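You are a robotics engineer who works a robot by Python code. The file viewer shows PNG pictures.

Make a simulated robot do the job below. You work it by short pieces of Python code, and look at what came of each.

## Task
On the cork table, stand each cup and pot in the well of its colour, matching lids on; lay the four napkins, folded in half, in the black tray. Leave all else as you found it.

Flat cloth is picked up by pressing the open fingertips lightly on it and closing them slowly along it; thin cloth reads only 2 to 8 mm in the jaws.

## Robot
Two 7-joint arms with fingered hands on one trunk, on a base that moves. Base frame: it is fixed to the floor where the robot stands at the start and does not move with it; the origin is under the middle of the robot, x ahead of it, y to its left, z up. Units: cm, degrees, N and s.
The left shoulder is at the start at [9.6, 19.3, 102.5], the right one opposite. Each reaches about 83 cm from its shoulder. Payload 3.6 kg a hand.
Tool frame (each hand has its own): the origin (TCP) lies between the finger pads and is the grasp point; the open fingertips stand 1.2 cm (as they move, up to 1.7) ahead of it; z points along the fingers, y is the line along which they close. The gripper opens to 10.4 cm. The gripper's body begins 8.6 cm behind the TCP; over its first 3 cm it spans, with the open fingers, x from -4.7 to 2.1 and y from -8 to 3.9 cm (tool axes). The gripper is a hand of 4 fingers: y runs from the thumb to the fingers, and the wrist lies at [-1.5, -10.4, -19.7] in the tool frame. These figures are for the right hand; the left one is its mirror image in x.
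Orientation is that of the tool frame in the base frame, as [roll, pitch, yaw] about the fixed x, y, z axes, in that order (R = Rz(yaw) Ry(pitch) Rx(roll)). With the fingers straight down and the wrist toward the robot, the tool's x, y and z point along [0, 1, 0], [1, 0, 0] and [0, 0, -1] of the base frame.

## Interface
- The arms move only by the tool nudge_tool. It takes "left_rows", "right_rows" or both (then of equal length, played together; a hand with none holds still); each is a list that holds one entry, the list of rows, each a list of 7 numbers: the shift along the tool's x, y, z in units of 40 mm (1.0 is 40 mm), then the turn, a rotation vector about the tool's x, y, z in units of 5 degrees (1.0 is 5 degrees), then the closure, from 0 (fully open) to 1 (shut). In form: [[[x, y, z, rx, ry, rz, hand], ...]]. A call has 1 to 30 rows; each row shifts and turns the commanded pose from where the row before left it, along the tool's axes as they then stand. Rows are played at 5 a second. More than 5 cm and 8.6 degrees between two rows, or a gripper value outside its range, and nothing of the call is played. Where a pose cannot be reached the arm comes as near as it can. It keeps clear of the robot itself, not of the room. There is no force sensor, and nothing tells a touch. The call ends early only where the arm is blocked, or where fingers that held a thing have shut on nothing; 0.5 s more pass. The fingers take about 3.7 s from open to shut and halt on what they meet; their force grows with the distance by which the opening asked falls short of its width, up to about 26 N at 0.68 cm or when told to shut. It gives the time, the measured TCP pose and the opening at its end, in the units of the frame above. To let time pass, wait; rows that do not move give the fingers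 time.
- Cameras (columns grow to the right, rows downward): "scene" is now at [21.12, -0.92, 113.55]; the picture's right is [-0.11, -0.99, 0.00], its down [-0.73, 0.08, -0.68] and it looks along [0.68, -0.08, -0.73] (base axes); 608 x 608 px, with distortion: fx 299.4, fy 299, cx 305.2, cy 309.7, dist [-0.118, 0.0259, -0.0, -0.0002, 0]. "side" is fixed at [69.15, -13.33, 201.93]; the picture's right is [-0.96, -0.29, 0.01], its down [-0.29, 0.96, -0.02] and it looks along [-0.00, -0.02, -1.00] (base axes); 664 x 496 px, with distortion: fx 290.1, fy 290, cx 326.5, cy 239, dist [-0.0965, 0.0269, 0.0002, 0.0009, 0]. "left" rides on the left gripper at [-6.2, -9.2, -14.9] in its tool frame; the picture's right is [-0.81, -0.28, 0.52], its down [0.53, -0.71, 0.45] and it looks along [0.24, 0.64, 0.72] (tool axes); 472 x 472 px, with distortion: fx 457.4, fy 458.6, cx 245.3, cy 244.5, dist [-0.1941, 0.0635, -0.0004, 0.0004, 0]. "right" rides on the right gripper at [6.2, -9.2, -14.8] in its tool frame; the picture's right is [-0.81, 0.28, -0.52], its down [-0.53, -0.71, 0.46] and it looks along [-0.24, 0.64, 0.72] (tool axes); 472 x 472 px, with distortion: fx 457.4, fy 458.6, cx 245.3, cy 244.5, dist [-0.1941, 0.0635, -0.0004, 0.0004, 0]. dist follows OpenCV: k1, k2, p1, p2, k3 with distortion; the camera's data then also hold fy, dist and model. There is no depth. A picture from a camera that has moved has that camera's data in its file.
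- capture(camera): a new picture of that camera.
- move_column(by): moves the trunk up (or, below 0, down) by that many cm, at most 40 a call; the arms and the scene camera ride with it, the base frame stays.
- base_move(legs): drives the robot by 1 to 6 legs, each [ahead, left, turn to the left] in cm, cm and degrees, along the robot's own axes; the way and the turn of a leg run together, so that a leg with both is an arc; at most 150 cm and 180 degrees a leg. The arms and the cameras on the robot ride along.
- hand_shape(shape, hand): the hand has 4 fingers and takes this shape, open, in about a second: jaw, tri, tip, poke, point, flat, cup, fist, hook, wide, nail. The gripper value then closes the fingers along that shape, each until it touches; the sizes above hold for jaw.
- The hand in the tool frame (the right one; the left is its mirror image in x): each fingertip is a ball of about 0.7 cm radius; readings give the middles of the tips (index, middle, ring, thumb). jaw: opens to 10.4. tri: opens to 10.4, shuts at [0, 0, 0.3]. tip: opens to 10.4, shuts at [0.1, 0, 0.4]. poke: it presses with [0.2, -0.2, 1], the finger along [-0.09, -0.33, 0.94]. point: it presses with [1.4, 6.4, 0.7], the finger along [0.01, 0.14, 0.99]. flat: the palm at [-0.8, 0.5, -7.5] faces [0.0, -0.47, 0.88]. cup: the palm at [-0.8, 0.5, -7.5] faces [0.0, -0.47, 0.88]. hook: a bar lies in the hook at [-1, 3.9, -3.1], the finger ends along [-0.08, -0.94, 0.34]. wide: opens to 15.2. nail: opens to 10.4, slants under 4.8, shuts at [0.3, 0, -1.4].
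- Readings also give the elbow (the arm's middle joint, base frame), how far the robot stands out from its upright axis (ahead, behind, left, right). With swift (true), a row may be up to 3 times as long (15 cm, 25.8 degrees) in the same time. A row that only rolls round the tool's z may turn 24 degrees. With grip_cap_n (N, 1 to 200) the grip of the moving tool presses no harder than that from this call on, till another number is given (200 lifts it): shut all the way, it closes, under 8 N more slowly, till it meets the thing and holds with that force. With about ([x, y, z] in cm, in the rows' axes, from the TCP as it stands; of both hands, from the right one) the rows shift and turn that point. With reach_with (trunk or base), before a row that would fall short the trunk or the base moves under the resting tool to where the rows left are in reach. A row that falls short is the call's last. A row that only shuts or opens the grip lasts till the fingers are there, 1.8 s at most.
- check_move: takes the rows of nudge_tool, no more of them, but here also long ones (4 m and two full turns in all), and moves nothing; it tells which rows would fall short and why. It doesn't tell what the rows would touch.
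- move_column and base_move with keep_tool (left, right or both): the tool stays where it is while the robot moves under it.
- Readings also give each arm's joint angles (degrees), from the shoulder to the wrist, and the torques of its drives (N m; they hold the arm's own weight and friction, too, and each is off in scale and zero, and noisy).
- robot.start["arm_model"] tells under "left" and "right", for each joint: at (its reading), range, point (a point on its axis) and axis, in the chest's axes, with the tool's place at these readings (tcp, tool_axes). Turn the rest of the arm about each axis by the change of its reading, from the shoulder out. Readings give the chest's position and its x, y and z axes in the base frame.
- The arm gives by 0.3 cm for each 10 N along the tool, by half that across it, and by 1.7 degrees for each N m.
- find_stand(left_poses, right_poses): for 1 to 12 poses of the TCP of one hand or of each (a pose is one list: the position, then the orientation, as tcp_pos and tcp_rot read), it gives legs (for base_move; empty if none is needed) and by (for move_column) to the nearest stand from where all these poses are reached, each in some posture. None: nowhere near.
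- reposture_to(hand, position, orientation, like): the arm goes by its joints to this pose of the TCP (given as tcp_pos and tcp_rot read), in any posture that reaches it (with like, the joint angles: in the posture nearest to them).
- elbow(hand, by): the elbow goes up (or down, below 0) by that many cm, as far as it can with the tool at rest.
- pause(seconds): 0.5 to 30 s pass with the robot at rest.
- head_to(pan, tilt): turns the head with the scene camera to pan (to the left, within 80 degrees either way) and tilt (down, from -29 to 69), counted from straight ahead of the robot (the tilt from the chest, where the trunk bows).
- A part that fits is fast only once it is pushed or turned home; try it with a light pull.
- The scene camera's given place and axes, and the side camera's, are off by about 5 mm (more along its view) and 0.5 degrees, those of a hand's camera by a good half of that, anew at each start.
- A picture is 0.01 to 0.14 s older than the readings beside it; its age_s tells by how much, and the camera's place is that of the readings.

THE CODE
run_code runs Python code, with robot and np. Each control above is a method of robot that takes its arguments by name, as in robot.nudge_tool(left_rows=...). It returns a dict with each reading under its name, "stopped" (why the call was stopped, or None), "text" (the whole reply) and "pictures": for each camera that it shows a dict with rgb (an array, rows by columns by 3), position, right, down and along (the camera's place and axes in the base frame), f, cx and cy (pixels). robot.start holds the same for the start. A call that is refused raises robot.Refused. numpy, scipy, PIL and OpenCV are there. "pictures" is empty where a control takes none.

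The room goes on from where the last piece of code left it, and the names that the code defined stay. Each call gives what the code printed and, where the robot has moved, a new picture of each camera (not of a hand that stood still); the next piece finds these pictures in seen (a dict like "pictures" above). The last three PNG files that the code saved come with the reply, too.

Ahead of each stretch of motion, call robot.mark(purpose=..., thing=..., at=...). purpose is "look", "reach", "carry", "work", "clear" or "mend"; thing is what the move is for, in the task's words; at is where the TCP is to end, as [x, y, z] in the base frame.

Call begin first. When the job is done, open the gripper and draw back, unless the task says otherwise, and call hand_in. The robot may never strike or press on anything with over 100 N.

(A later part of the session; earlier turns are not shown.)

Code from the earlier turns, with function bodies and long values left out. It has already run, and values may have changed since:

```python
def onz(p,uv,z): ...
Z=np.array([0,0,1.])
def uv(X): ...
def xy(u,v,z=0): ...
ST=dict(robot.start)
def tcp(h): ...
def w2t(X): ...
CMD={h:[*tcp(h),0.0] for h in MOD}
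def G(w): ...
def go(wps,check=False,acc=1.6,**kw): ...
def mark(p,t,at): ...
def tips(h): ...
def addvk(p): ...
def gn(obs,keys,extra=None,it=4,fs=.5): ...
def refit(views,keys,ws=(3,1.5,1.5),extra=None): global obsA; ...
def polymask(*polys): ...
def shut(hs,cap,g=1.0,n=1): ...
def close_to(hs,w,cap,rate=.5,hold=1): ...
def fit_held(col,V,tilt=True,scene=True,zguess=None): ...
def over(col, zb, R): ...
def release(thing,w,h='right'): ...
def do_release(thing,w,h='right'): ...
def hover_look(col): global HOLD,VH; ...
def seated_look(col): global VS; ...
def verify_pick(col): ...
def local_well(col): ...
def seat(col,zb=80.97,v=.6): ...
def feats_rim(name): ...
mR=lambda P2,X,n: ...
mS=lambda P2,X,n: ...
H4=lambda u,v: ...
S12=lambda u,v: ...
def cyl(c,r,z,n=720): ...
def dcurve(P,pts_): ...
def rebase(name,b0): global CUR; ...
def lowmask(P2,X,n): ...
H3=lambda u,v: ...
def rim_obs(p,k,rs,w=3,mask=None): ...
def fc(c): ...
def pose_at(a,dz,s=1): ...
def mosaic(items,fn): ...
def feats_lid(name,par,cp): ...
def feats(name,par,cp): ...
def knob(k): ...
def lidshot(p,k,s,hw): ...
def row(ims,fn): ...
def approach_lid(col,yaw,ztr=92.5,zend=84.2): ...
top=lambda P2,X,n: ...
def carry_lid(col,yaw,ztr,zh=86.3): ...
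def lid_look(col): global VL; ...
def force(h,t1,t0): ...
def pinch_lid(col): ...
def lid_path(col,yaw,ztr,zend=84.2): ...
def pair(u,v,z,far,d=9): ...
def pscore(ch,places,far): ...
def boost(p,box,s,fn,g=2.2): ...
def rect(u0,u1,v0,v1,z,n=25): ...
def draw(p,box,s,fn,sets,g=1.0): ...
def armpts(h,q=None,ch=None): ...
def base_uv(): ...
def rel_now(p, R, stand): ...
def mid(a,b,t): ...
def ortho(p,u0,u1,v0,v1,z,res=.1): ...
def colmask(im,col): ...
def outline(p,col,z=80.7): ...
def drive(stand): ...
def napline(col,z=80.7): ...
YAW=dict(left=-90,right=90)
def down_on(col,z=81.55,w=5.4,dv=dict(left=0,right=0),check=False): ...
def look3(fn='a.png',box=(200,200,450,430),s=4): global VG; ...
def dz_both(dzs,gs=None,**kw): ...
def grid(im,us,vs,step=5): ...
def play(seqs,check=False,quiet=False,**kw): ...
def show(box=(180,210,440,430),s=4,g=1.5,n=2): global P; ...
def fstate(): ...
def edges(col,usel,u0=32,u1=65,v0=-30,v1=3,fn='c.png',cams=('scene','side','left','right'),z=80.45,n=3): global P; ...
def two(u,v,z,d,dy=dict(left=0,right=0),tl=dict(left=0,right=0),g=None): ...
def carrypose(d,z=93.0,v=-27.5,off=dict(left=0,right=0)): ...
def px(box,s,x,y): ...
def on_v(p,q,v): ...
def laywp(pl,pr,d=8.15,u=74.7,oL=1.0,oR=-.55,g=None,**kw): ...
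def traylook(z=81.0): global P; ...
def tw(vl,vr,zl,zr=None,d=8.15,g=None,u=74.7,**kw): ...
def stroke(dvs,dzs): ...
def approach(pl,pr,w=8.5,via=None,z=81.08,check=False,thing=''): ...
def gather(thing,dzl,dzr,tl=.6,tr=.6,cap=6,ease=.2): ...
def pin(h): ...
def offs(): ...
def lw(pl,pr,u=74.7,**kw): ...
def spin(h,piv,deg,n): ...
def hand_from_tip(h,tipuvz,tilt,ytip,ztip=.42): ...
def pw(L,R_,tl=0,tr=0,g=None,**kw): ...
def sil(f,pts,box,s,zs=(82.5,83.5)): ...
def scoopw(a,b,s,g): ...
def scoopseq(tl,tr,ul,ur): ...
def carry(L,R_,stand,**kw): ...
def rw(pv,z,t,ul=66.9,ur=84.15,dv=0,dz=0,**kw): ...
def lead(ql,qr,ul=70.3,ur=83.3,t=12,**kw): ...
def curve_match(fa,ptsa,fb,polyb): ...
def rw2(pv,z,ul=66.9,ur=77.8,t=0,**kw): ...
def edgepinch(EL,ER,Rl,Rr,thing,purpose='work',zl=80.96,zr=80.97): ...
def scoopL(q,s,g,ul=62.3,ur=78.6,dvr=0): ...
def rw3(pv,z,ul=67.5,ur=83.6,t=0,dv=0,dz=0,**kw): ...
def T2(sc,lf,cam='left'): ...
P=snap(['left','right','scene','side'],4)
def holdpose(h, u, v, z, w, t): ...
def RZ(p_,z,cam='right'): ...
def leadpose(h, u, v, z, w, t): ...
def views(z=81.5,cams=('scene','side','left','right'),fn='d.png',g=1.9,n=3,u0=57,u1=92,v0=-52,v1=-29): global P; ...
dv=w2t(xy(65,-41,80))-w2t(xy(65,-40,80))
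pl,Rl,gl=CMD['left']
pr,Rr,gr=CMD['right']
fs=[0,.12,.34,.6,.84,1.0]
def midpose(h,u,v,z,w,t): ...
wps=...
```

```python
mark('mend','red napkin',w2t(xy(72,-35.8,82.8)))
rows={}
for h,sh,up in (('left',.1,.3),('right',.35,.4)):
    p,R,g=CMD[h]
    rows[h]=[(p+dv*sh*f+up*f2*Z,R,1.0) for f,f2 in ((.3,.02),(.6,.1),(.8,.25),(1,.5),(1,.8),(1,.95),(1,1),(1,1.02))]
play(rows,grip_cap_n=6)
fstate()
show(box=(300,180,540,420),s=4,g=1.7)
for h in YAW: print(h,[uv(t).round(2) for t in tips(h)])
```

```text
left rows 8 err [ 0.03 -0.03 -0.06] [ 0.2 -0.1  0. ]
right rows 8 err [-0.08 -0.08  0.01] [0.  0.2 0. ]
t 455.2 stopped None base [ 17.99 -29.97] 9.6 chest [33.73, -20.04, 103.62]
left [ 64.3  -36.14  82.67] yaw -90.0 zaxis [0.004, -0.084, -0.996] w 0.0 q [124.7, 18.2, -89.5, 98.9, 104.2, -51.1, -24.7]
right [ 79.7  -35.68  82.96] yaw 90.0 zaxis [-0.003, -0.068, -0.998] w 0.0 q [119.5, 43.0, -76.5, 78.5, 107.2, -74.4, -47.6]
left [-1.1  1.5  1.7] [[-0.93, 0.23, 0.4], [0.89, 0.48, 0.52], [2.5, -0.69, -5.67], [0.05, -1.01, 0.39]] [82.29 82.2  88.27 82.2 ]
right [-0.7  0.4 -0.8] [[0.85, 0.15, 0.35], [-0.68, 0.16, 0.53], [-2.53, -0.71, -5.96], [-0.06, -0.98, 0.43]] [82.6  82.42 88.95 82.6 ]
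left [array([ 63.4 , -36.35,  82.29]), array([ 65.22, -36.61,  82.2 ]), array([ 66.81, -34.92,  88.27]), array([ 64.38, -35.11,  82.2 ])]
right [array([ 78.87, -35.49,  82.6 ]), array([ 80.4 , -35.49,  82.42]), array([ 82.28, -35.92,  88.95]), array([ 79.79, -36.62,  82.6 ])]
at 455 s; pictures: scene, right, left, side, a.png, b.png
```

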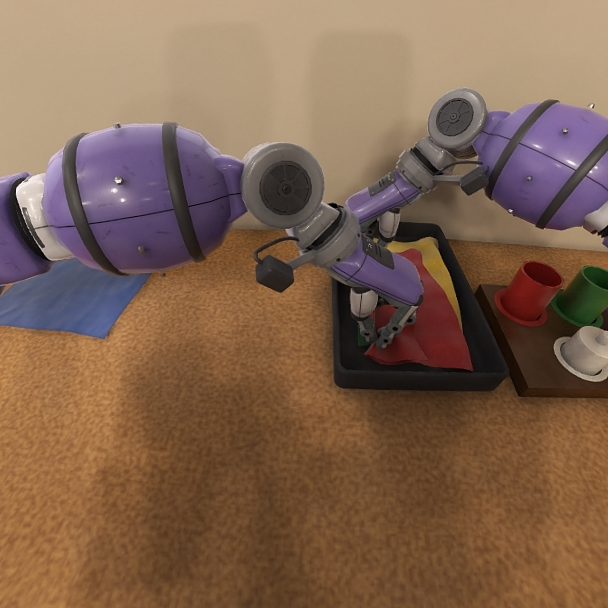

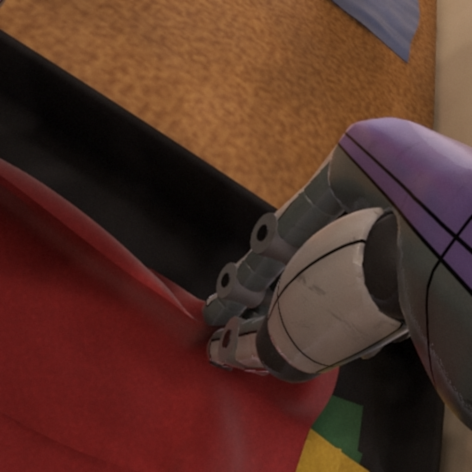

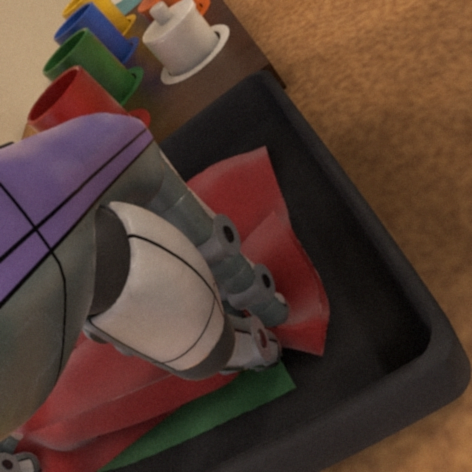

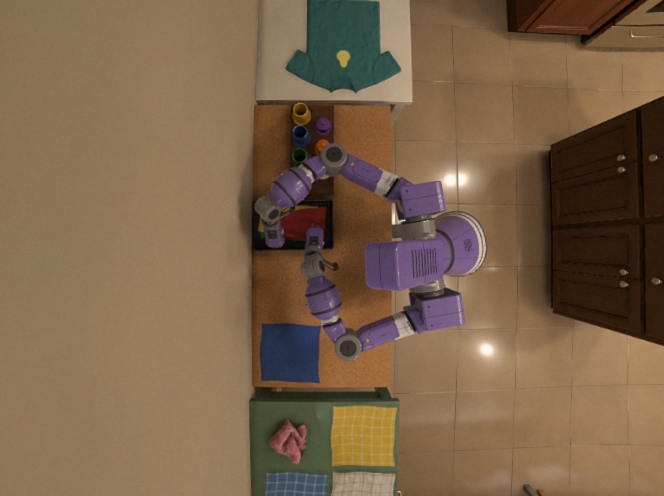

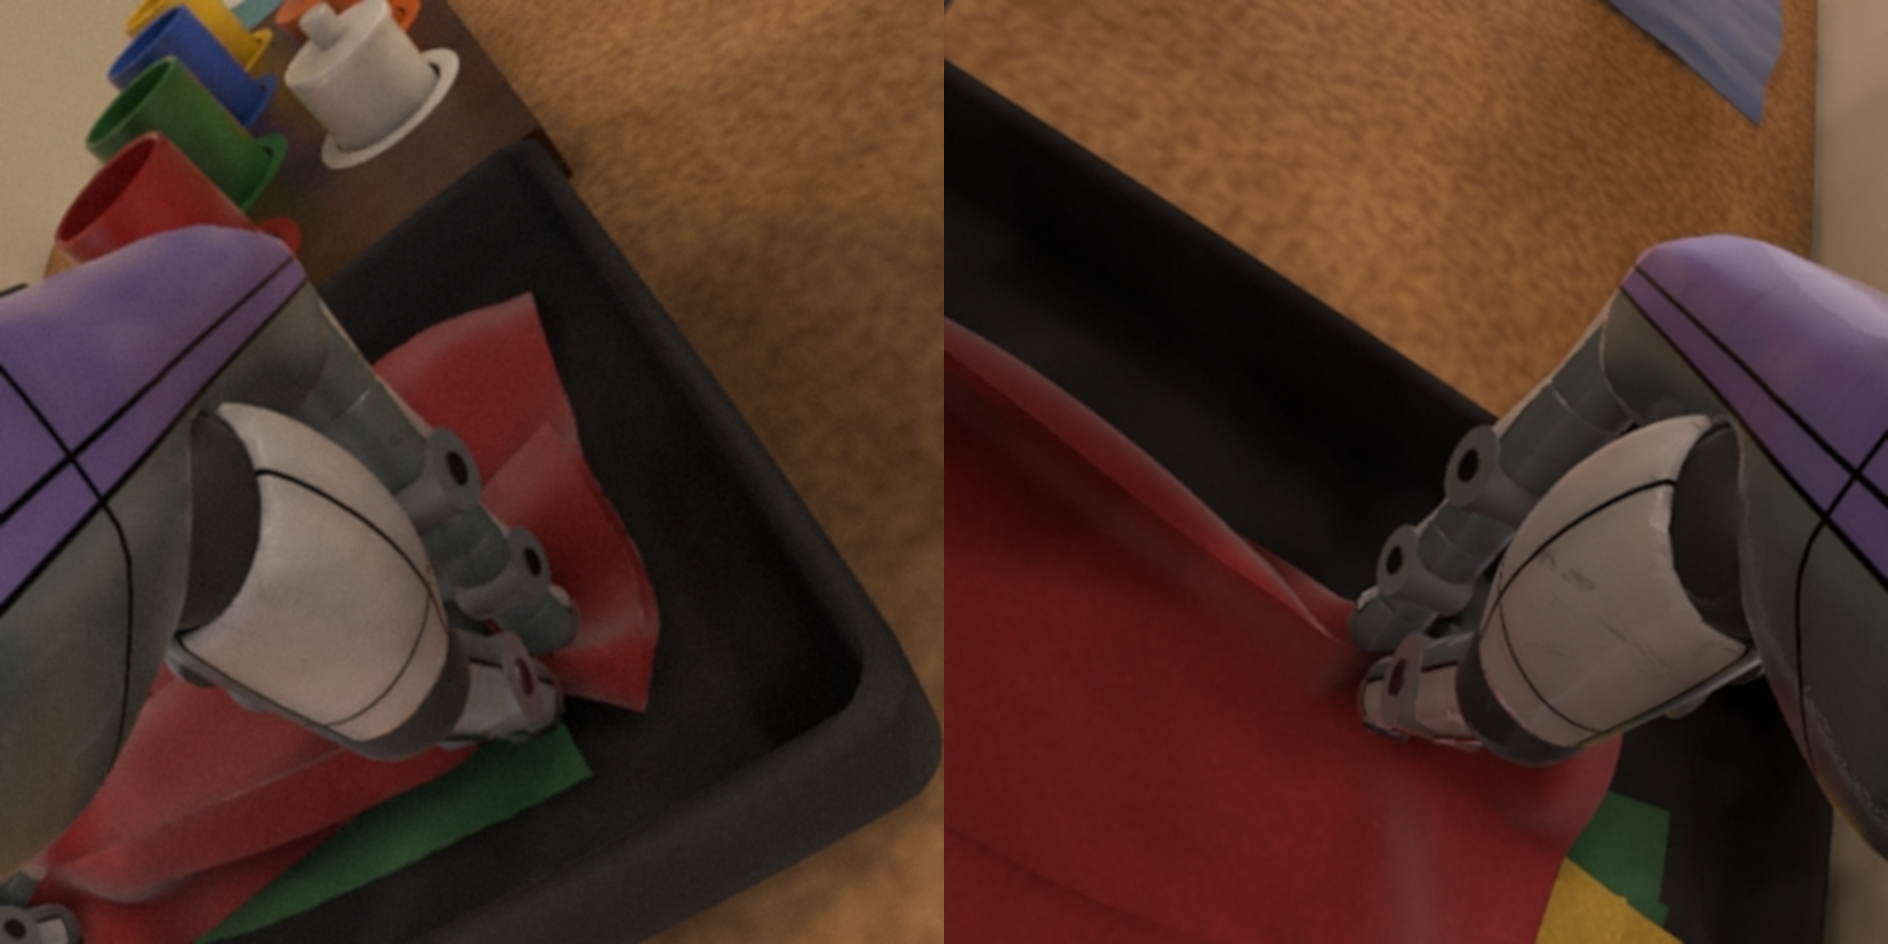

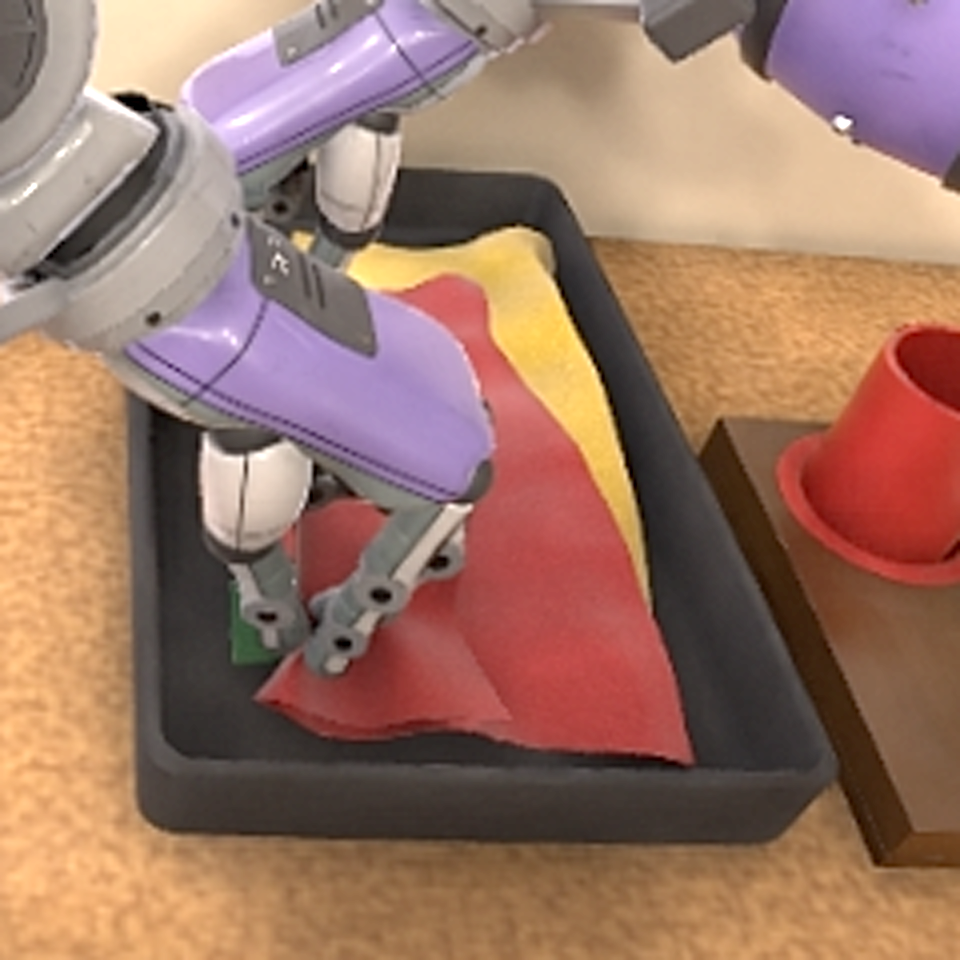

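```python
OFF={h:np.linalg.solve(tcp(h)[1],w2t(xy(*pin(h)))-tcp(h)[0]) for h in YAW}
print(pin('left'),pin('right'))
mark('mend','red napkin',w2t(xy(72,-38.5,90)))
go([pw((64.35,-36.0,85.0),(79.7,-36.7,85.3),tl=3,tr=-2,v=1.0,b=1.5),pw((64.5,-37.6,89.5),(79.7,-39.4,89.9),tl=0,tr=0,v=1.3)])
show(box=(300,180,540,420),s=4,g=1.7)
print(pin('left'),pin('right'),ST['left_fingertips'],ST['right_fingertips'])
```

```text
[ 64.35 -35.79  82.22] [ 79.71 -36.06  82.55]
left rows 8 err [ 0.02 -0.04 -0.03] [ 0.2  0.2 -0.1]
right rows 8 err [-0.03 -0.07 -0.02] [-0.2  0.2 -0.2]
[ 64.6  -37.66  89.49] [ 79.67 -39.47  89.89] [[-0.93, 0.23, 0.4], [0.79, 0.52, 0.52], [2.46, -0.3, -6.61], [0.25, -0.98, 0.35]] [[0.85, 0.15, 0.35], [-0.68, 0.16, 0.53], [-2.54, -0.4, -6.64], [-0.06, -0.98, 0.43]]
at 458 s; pictures: scene, right, left, side, a.png, b.png
```

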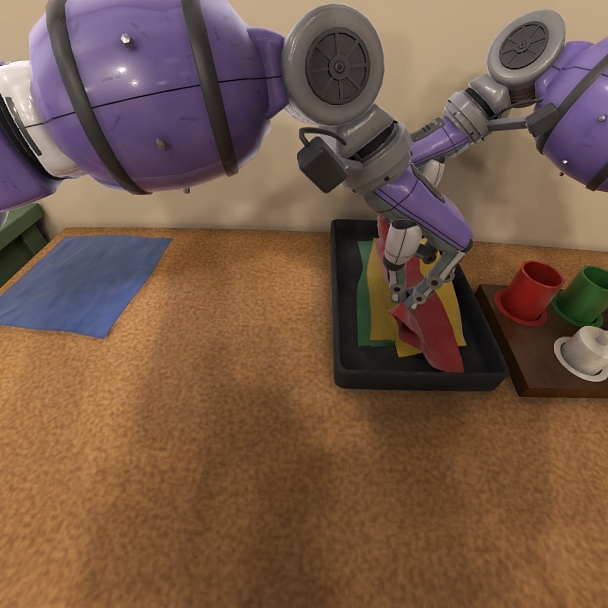

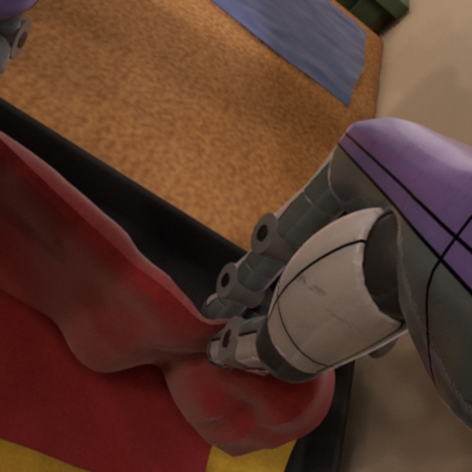

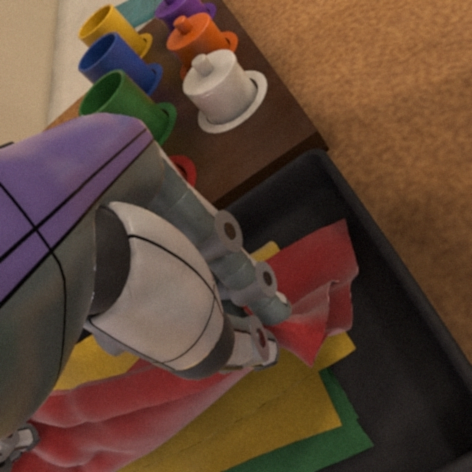

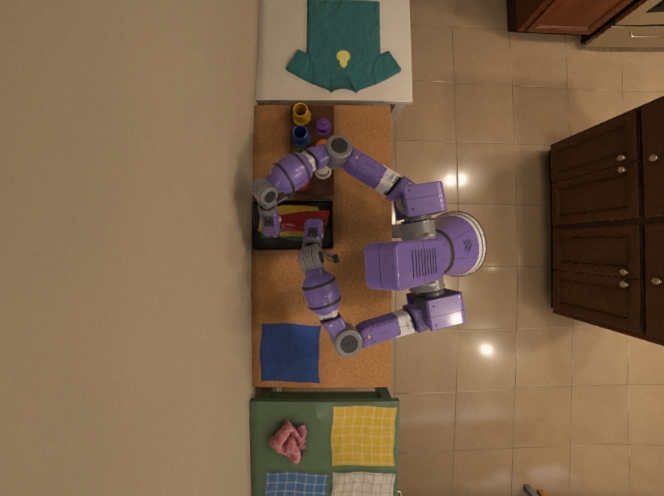

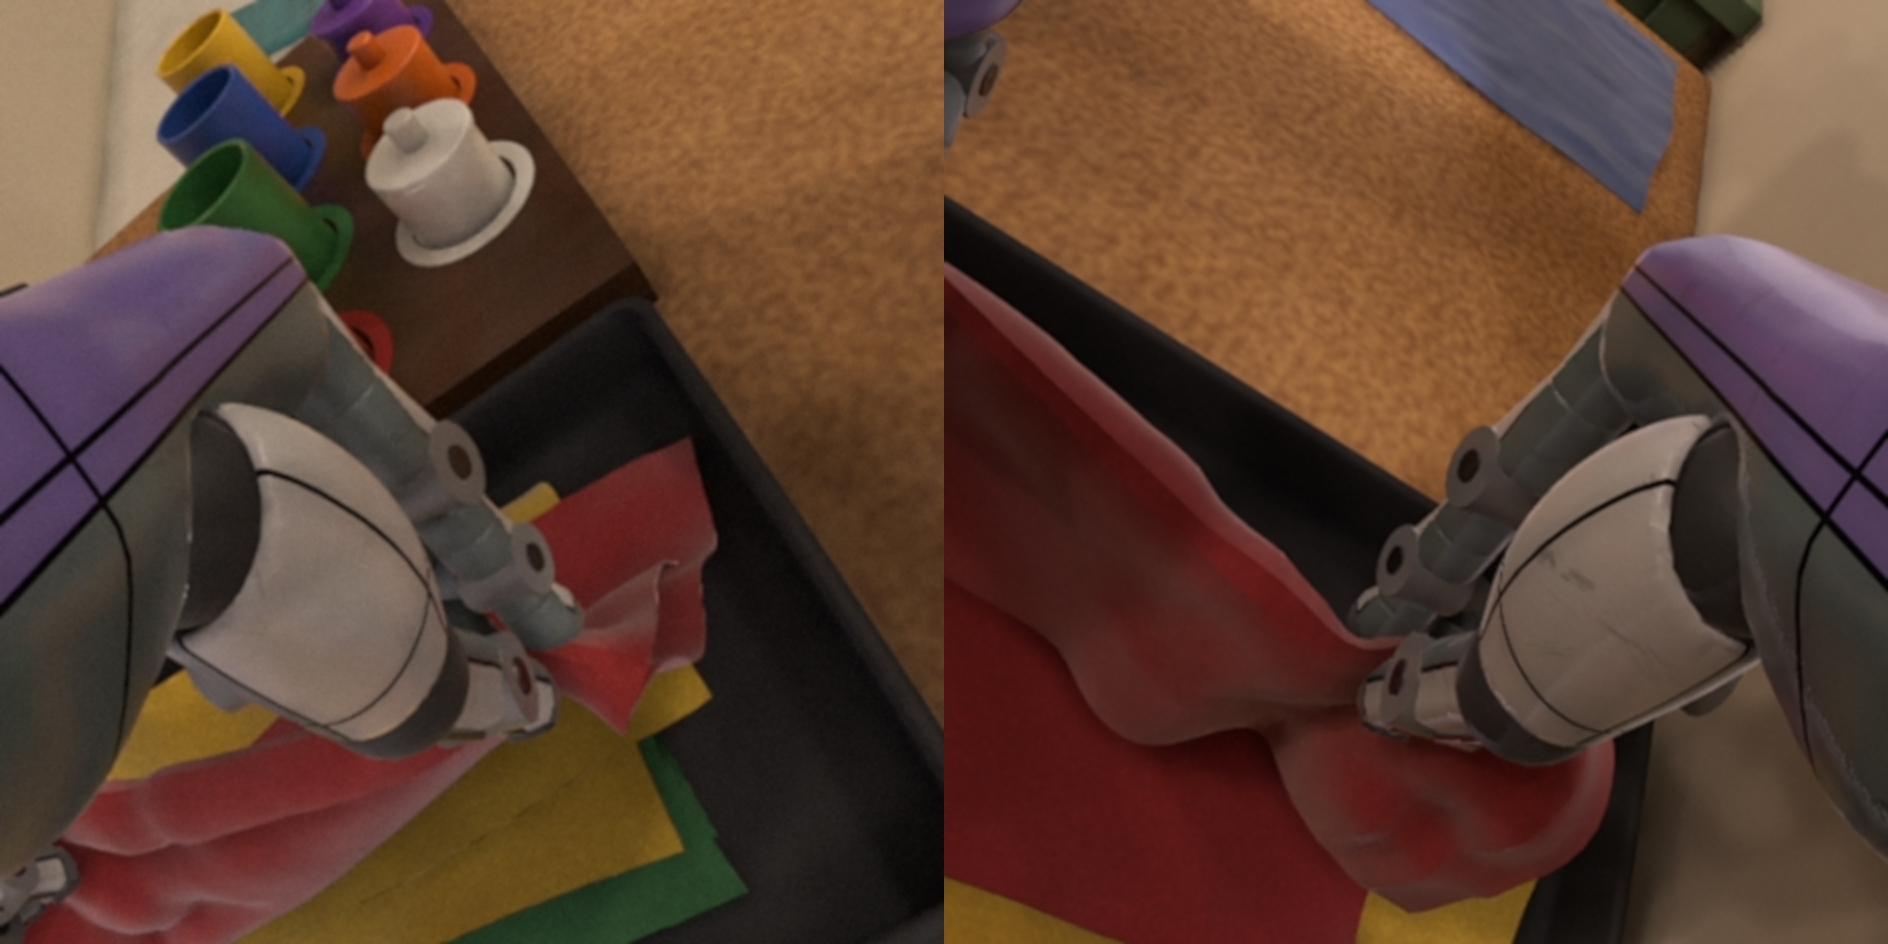

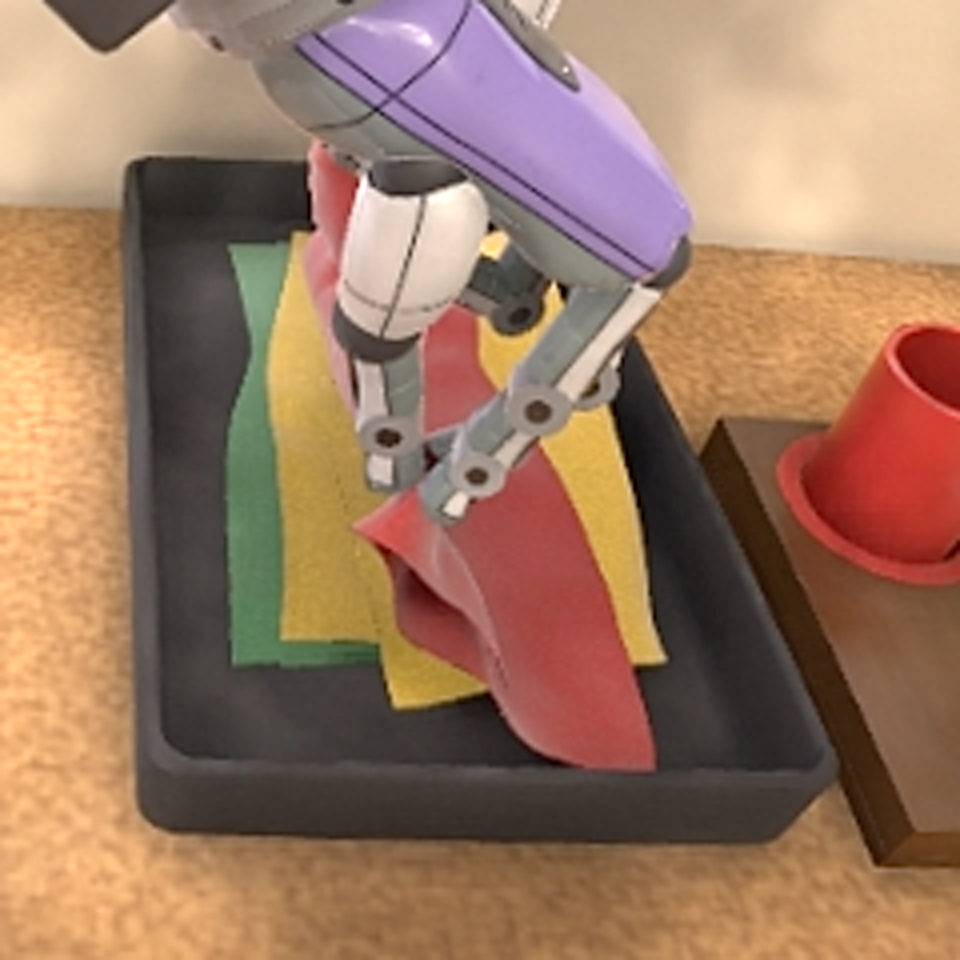

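```python
print('bot',T2((655,768),(691,438)),'top',T2((503,690),(672,565)),'fold',T2((353,528),(625,733)))
def SZ(p_,z): return uv(onz(P['scene'],np.array(p_)/4+[300,180],z)[0]).round(1)
print([SZ(p_,z) for p_,z in (((655,768),80.9),((622,640),81.6),((590,530),82.2),((550,455),82.2),((480,360),82.2),((478,310),82.2))])
print('bot edge R',[RZ(p_,82.2) for p_ in ((948,878),(1120,940),(1360,940))])
print('top edge R',[RZ(p_,83) for p_ in ((948,580),(1050,640),(1150,745),(1260,730),(1320,850),(1410,910))])
views(z=82.0)
```

```text
bot (array([ 59.3, -46.4,  81.8]), [array([-0.8,  0.4]), array([-1.2, -1.2])]) top (array([ 61.4, -41.8,  83. ]), [array([ 1.2, -0.6]), array([2.1, 2.2])]) fold (array([ 63. , -36. ,  88.3]), [array([ 0.1, -0.1]), array([0.3, 0.4])])
[array([ 60. , -47.1,  80.9]), array([ 64.6, -47. ,  81.6]), array([ 69.2, -46.8,  82.2]), array([ 73.1, -46.3,  82.2]), array([ 78.7, -44.7,  82.2]), array([ 82.1, -45.4,  82.2])]
bot edge R [array([ 73.9, -45.5,  82.2]), array([ 78. , -45.1,  82.2]), array([ 83.8, -42.6,  82.2])]
top edge R [array([ 70.2, -39.7,  83. ]), array([ 73.1, -39.7,  83. ]), array([ 76.5, -40.8,  83. ]), array([ 78.9, -39. ,  83. ]), array([ 81.6, -41.1,  83. ]), array([ 84.6, -41.5,  83. ])]
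at 458 s; pictures: d.png
```

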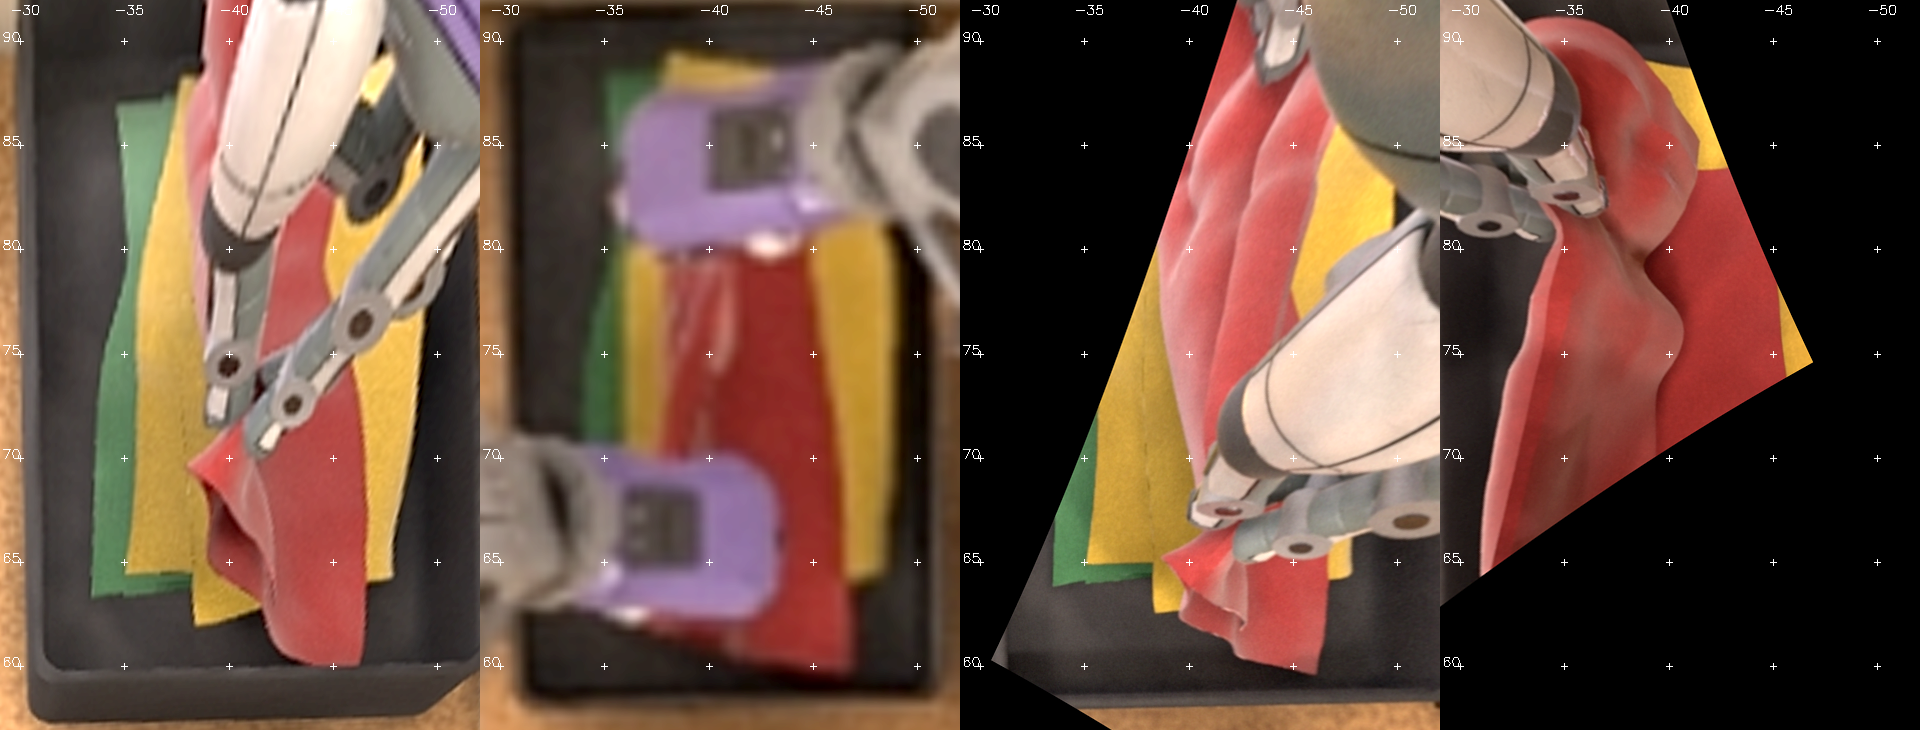

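```python
mark('mend','red napkin',w2t(xy(71.8,-44.7,91)))
go([pw((64.5,-39.6,90.7),(79.7,-41.0,91.2),v=1.2,b=1.2),pw((64.2,-44.6,90.5),(79.4,-44.8,91.0),v=1.2)])
show(box=(300,180,540,420),s=4,g=1.7)
print(pin('left'),pin('right'))
views(z=82.0)
```

```text
left rows 7 err [-0.06 -0.09 -0.  ] [ 0.2  0.3 -0.1]
right rows 7 err [-0.04 -0.18  0.02] [-0.   0.1 -0.2]
[ 64.21 -44.71  90.52] [ 79.35 -44.98  91.03]
at 460 s; pictures: scene, right, left, side, a.png, b.png, d.png
```

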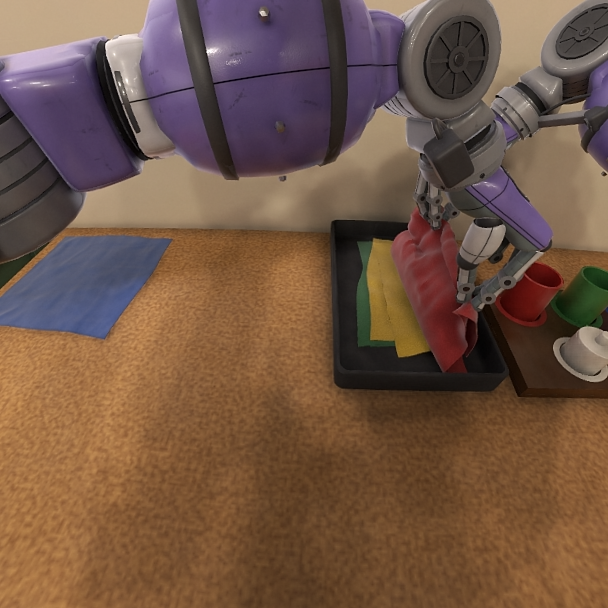

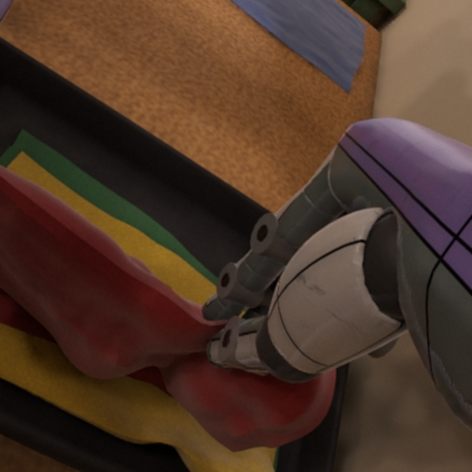

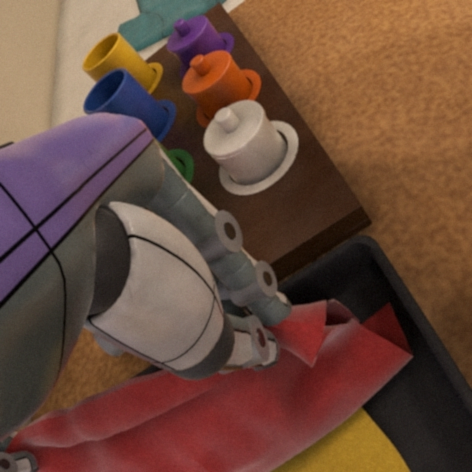

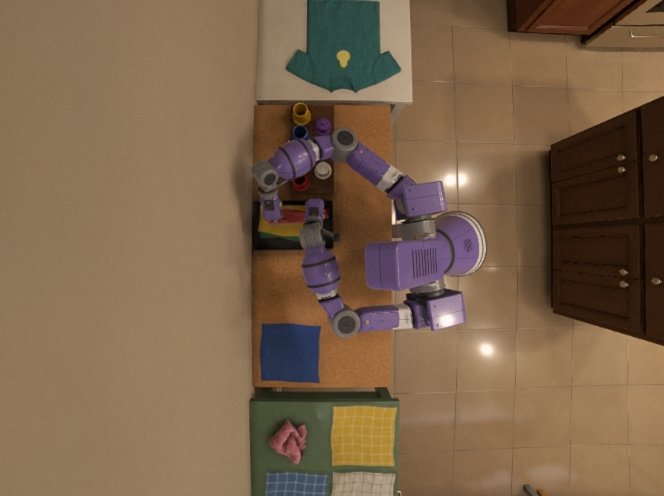

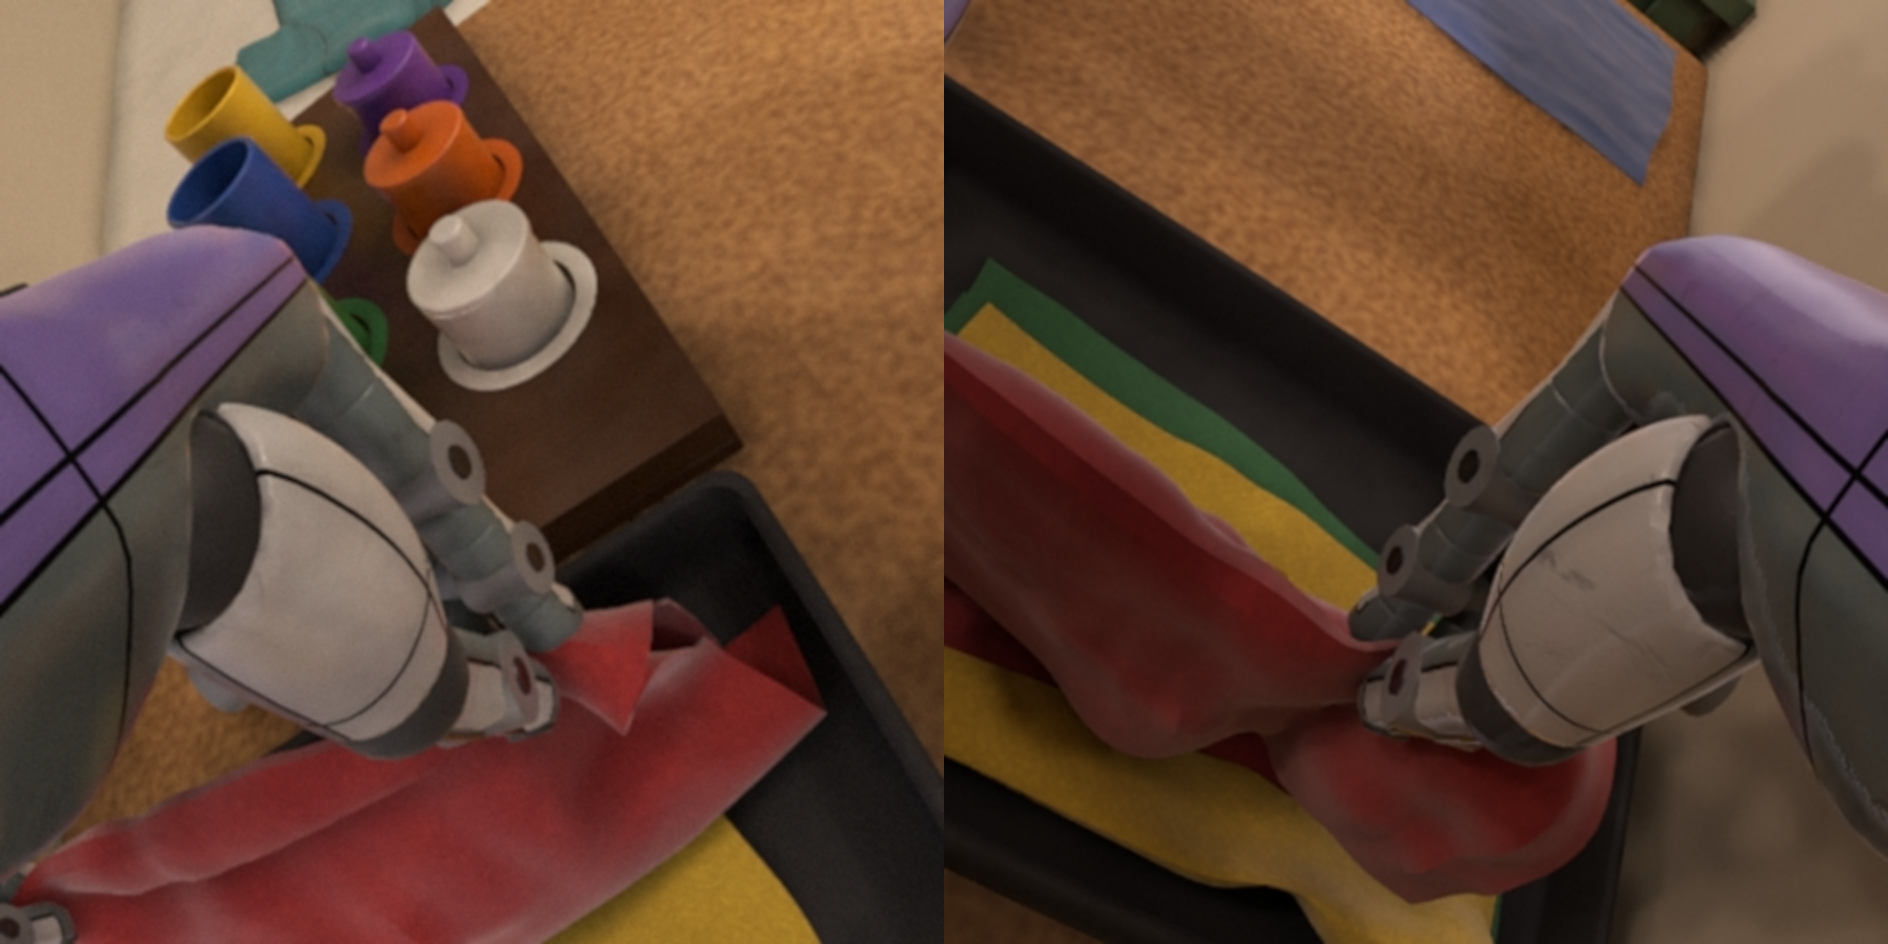

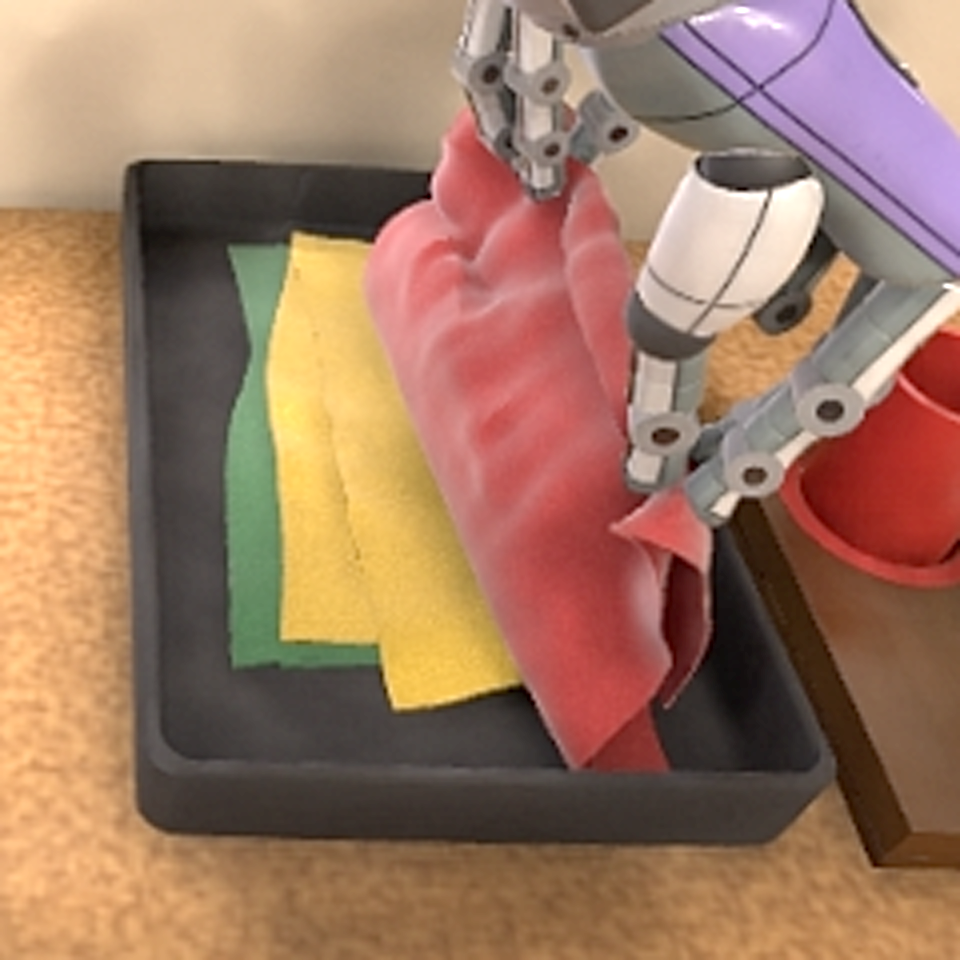

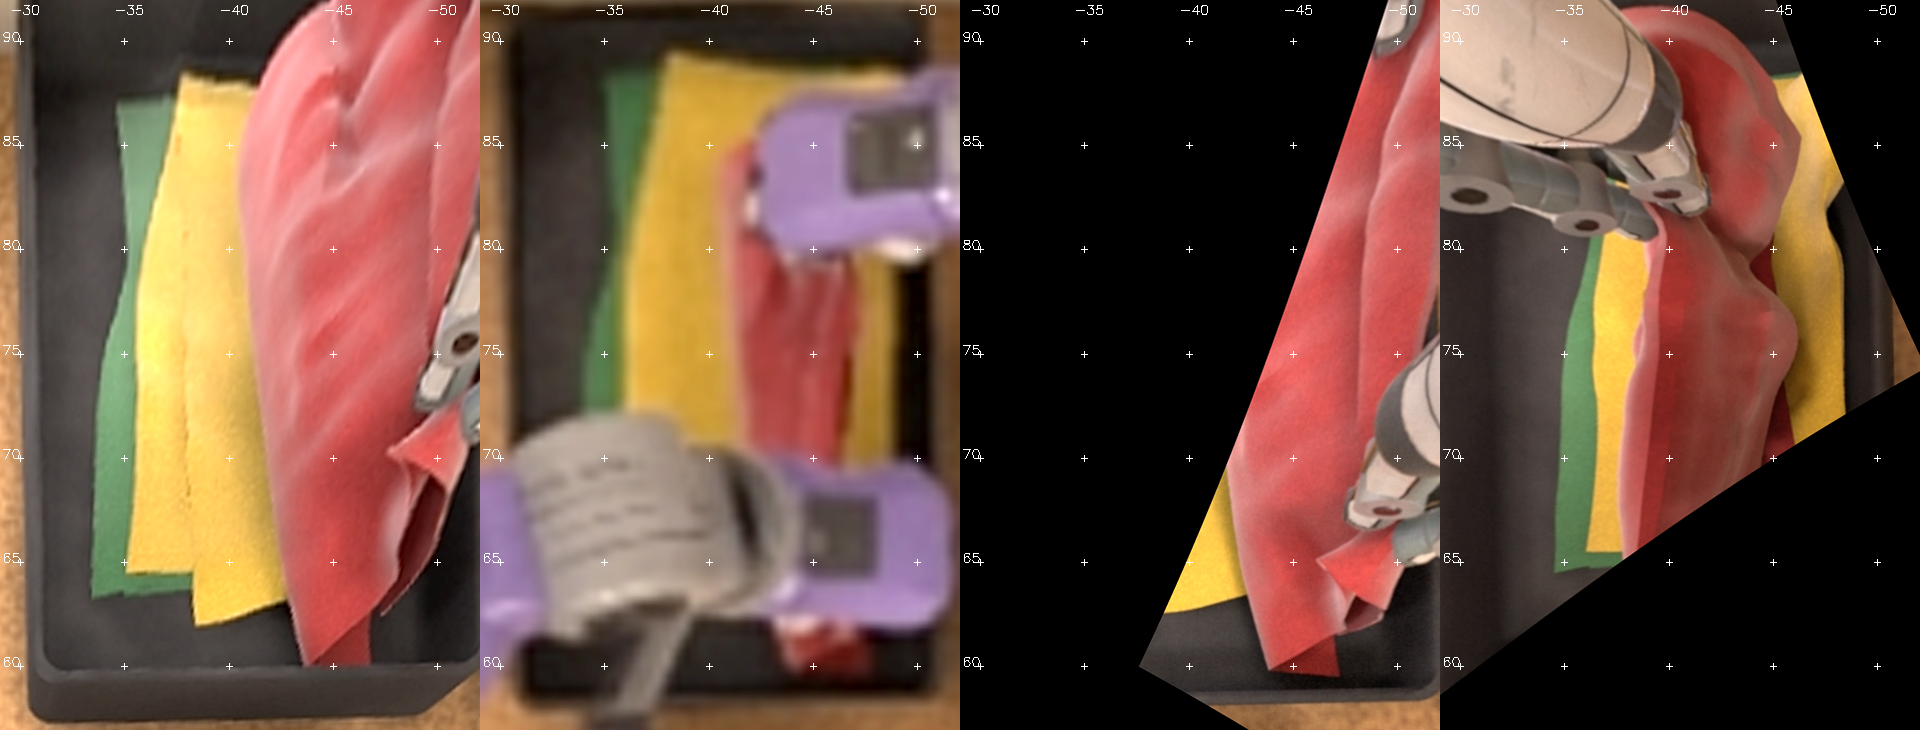

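```python
mark('mend','red napkin',w2t(xy(71.5,-41.2,86)))
pl_=[(-45.8,90.1),(-45.8,89.1),(-44.5,88.3),(-43.0,87.1),(-42.0,85.7)]
pr_=[(-45.1,90.6),(-44.8,89.6),(-43.4,88.8),(-41.8,87.6),(-40.5,86.1)]
us_=[(64.0,79.2),(63.8,79.0),(63.8,79.0),(63.8,79.0),(63.8,79.0)]
go([pw((u[0],*a),(u[1],*b),v=.8,b=.5) for a,b,u in zip(pl_,pr_,us_)])
show(box=(300,180,540,420),s=4,g=1.7)
print(pin('left'),pin('right'))
views(z=82.0)
```

```text
left rows 10 err [-0.02 -0.02 -0.06] [ 0.1  0.1 -0.1]
right rows 10 err [-0.06 -0.08 -0.02] [-0.2  0.2 -0.2]
[ 63.85 -42.05  85.67] [ 78.94 -40.58  86.09]
at 465 s; pictures: scene, right, left, side, a.png, b.png, d.png
```

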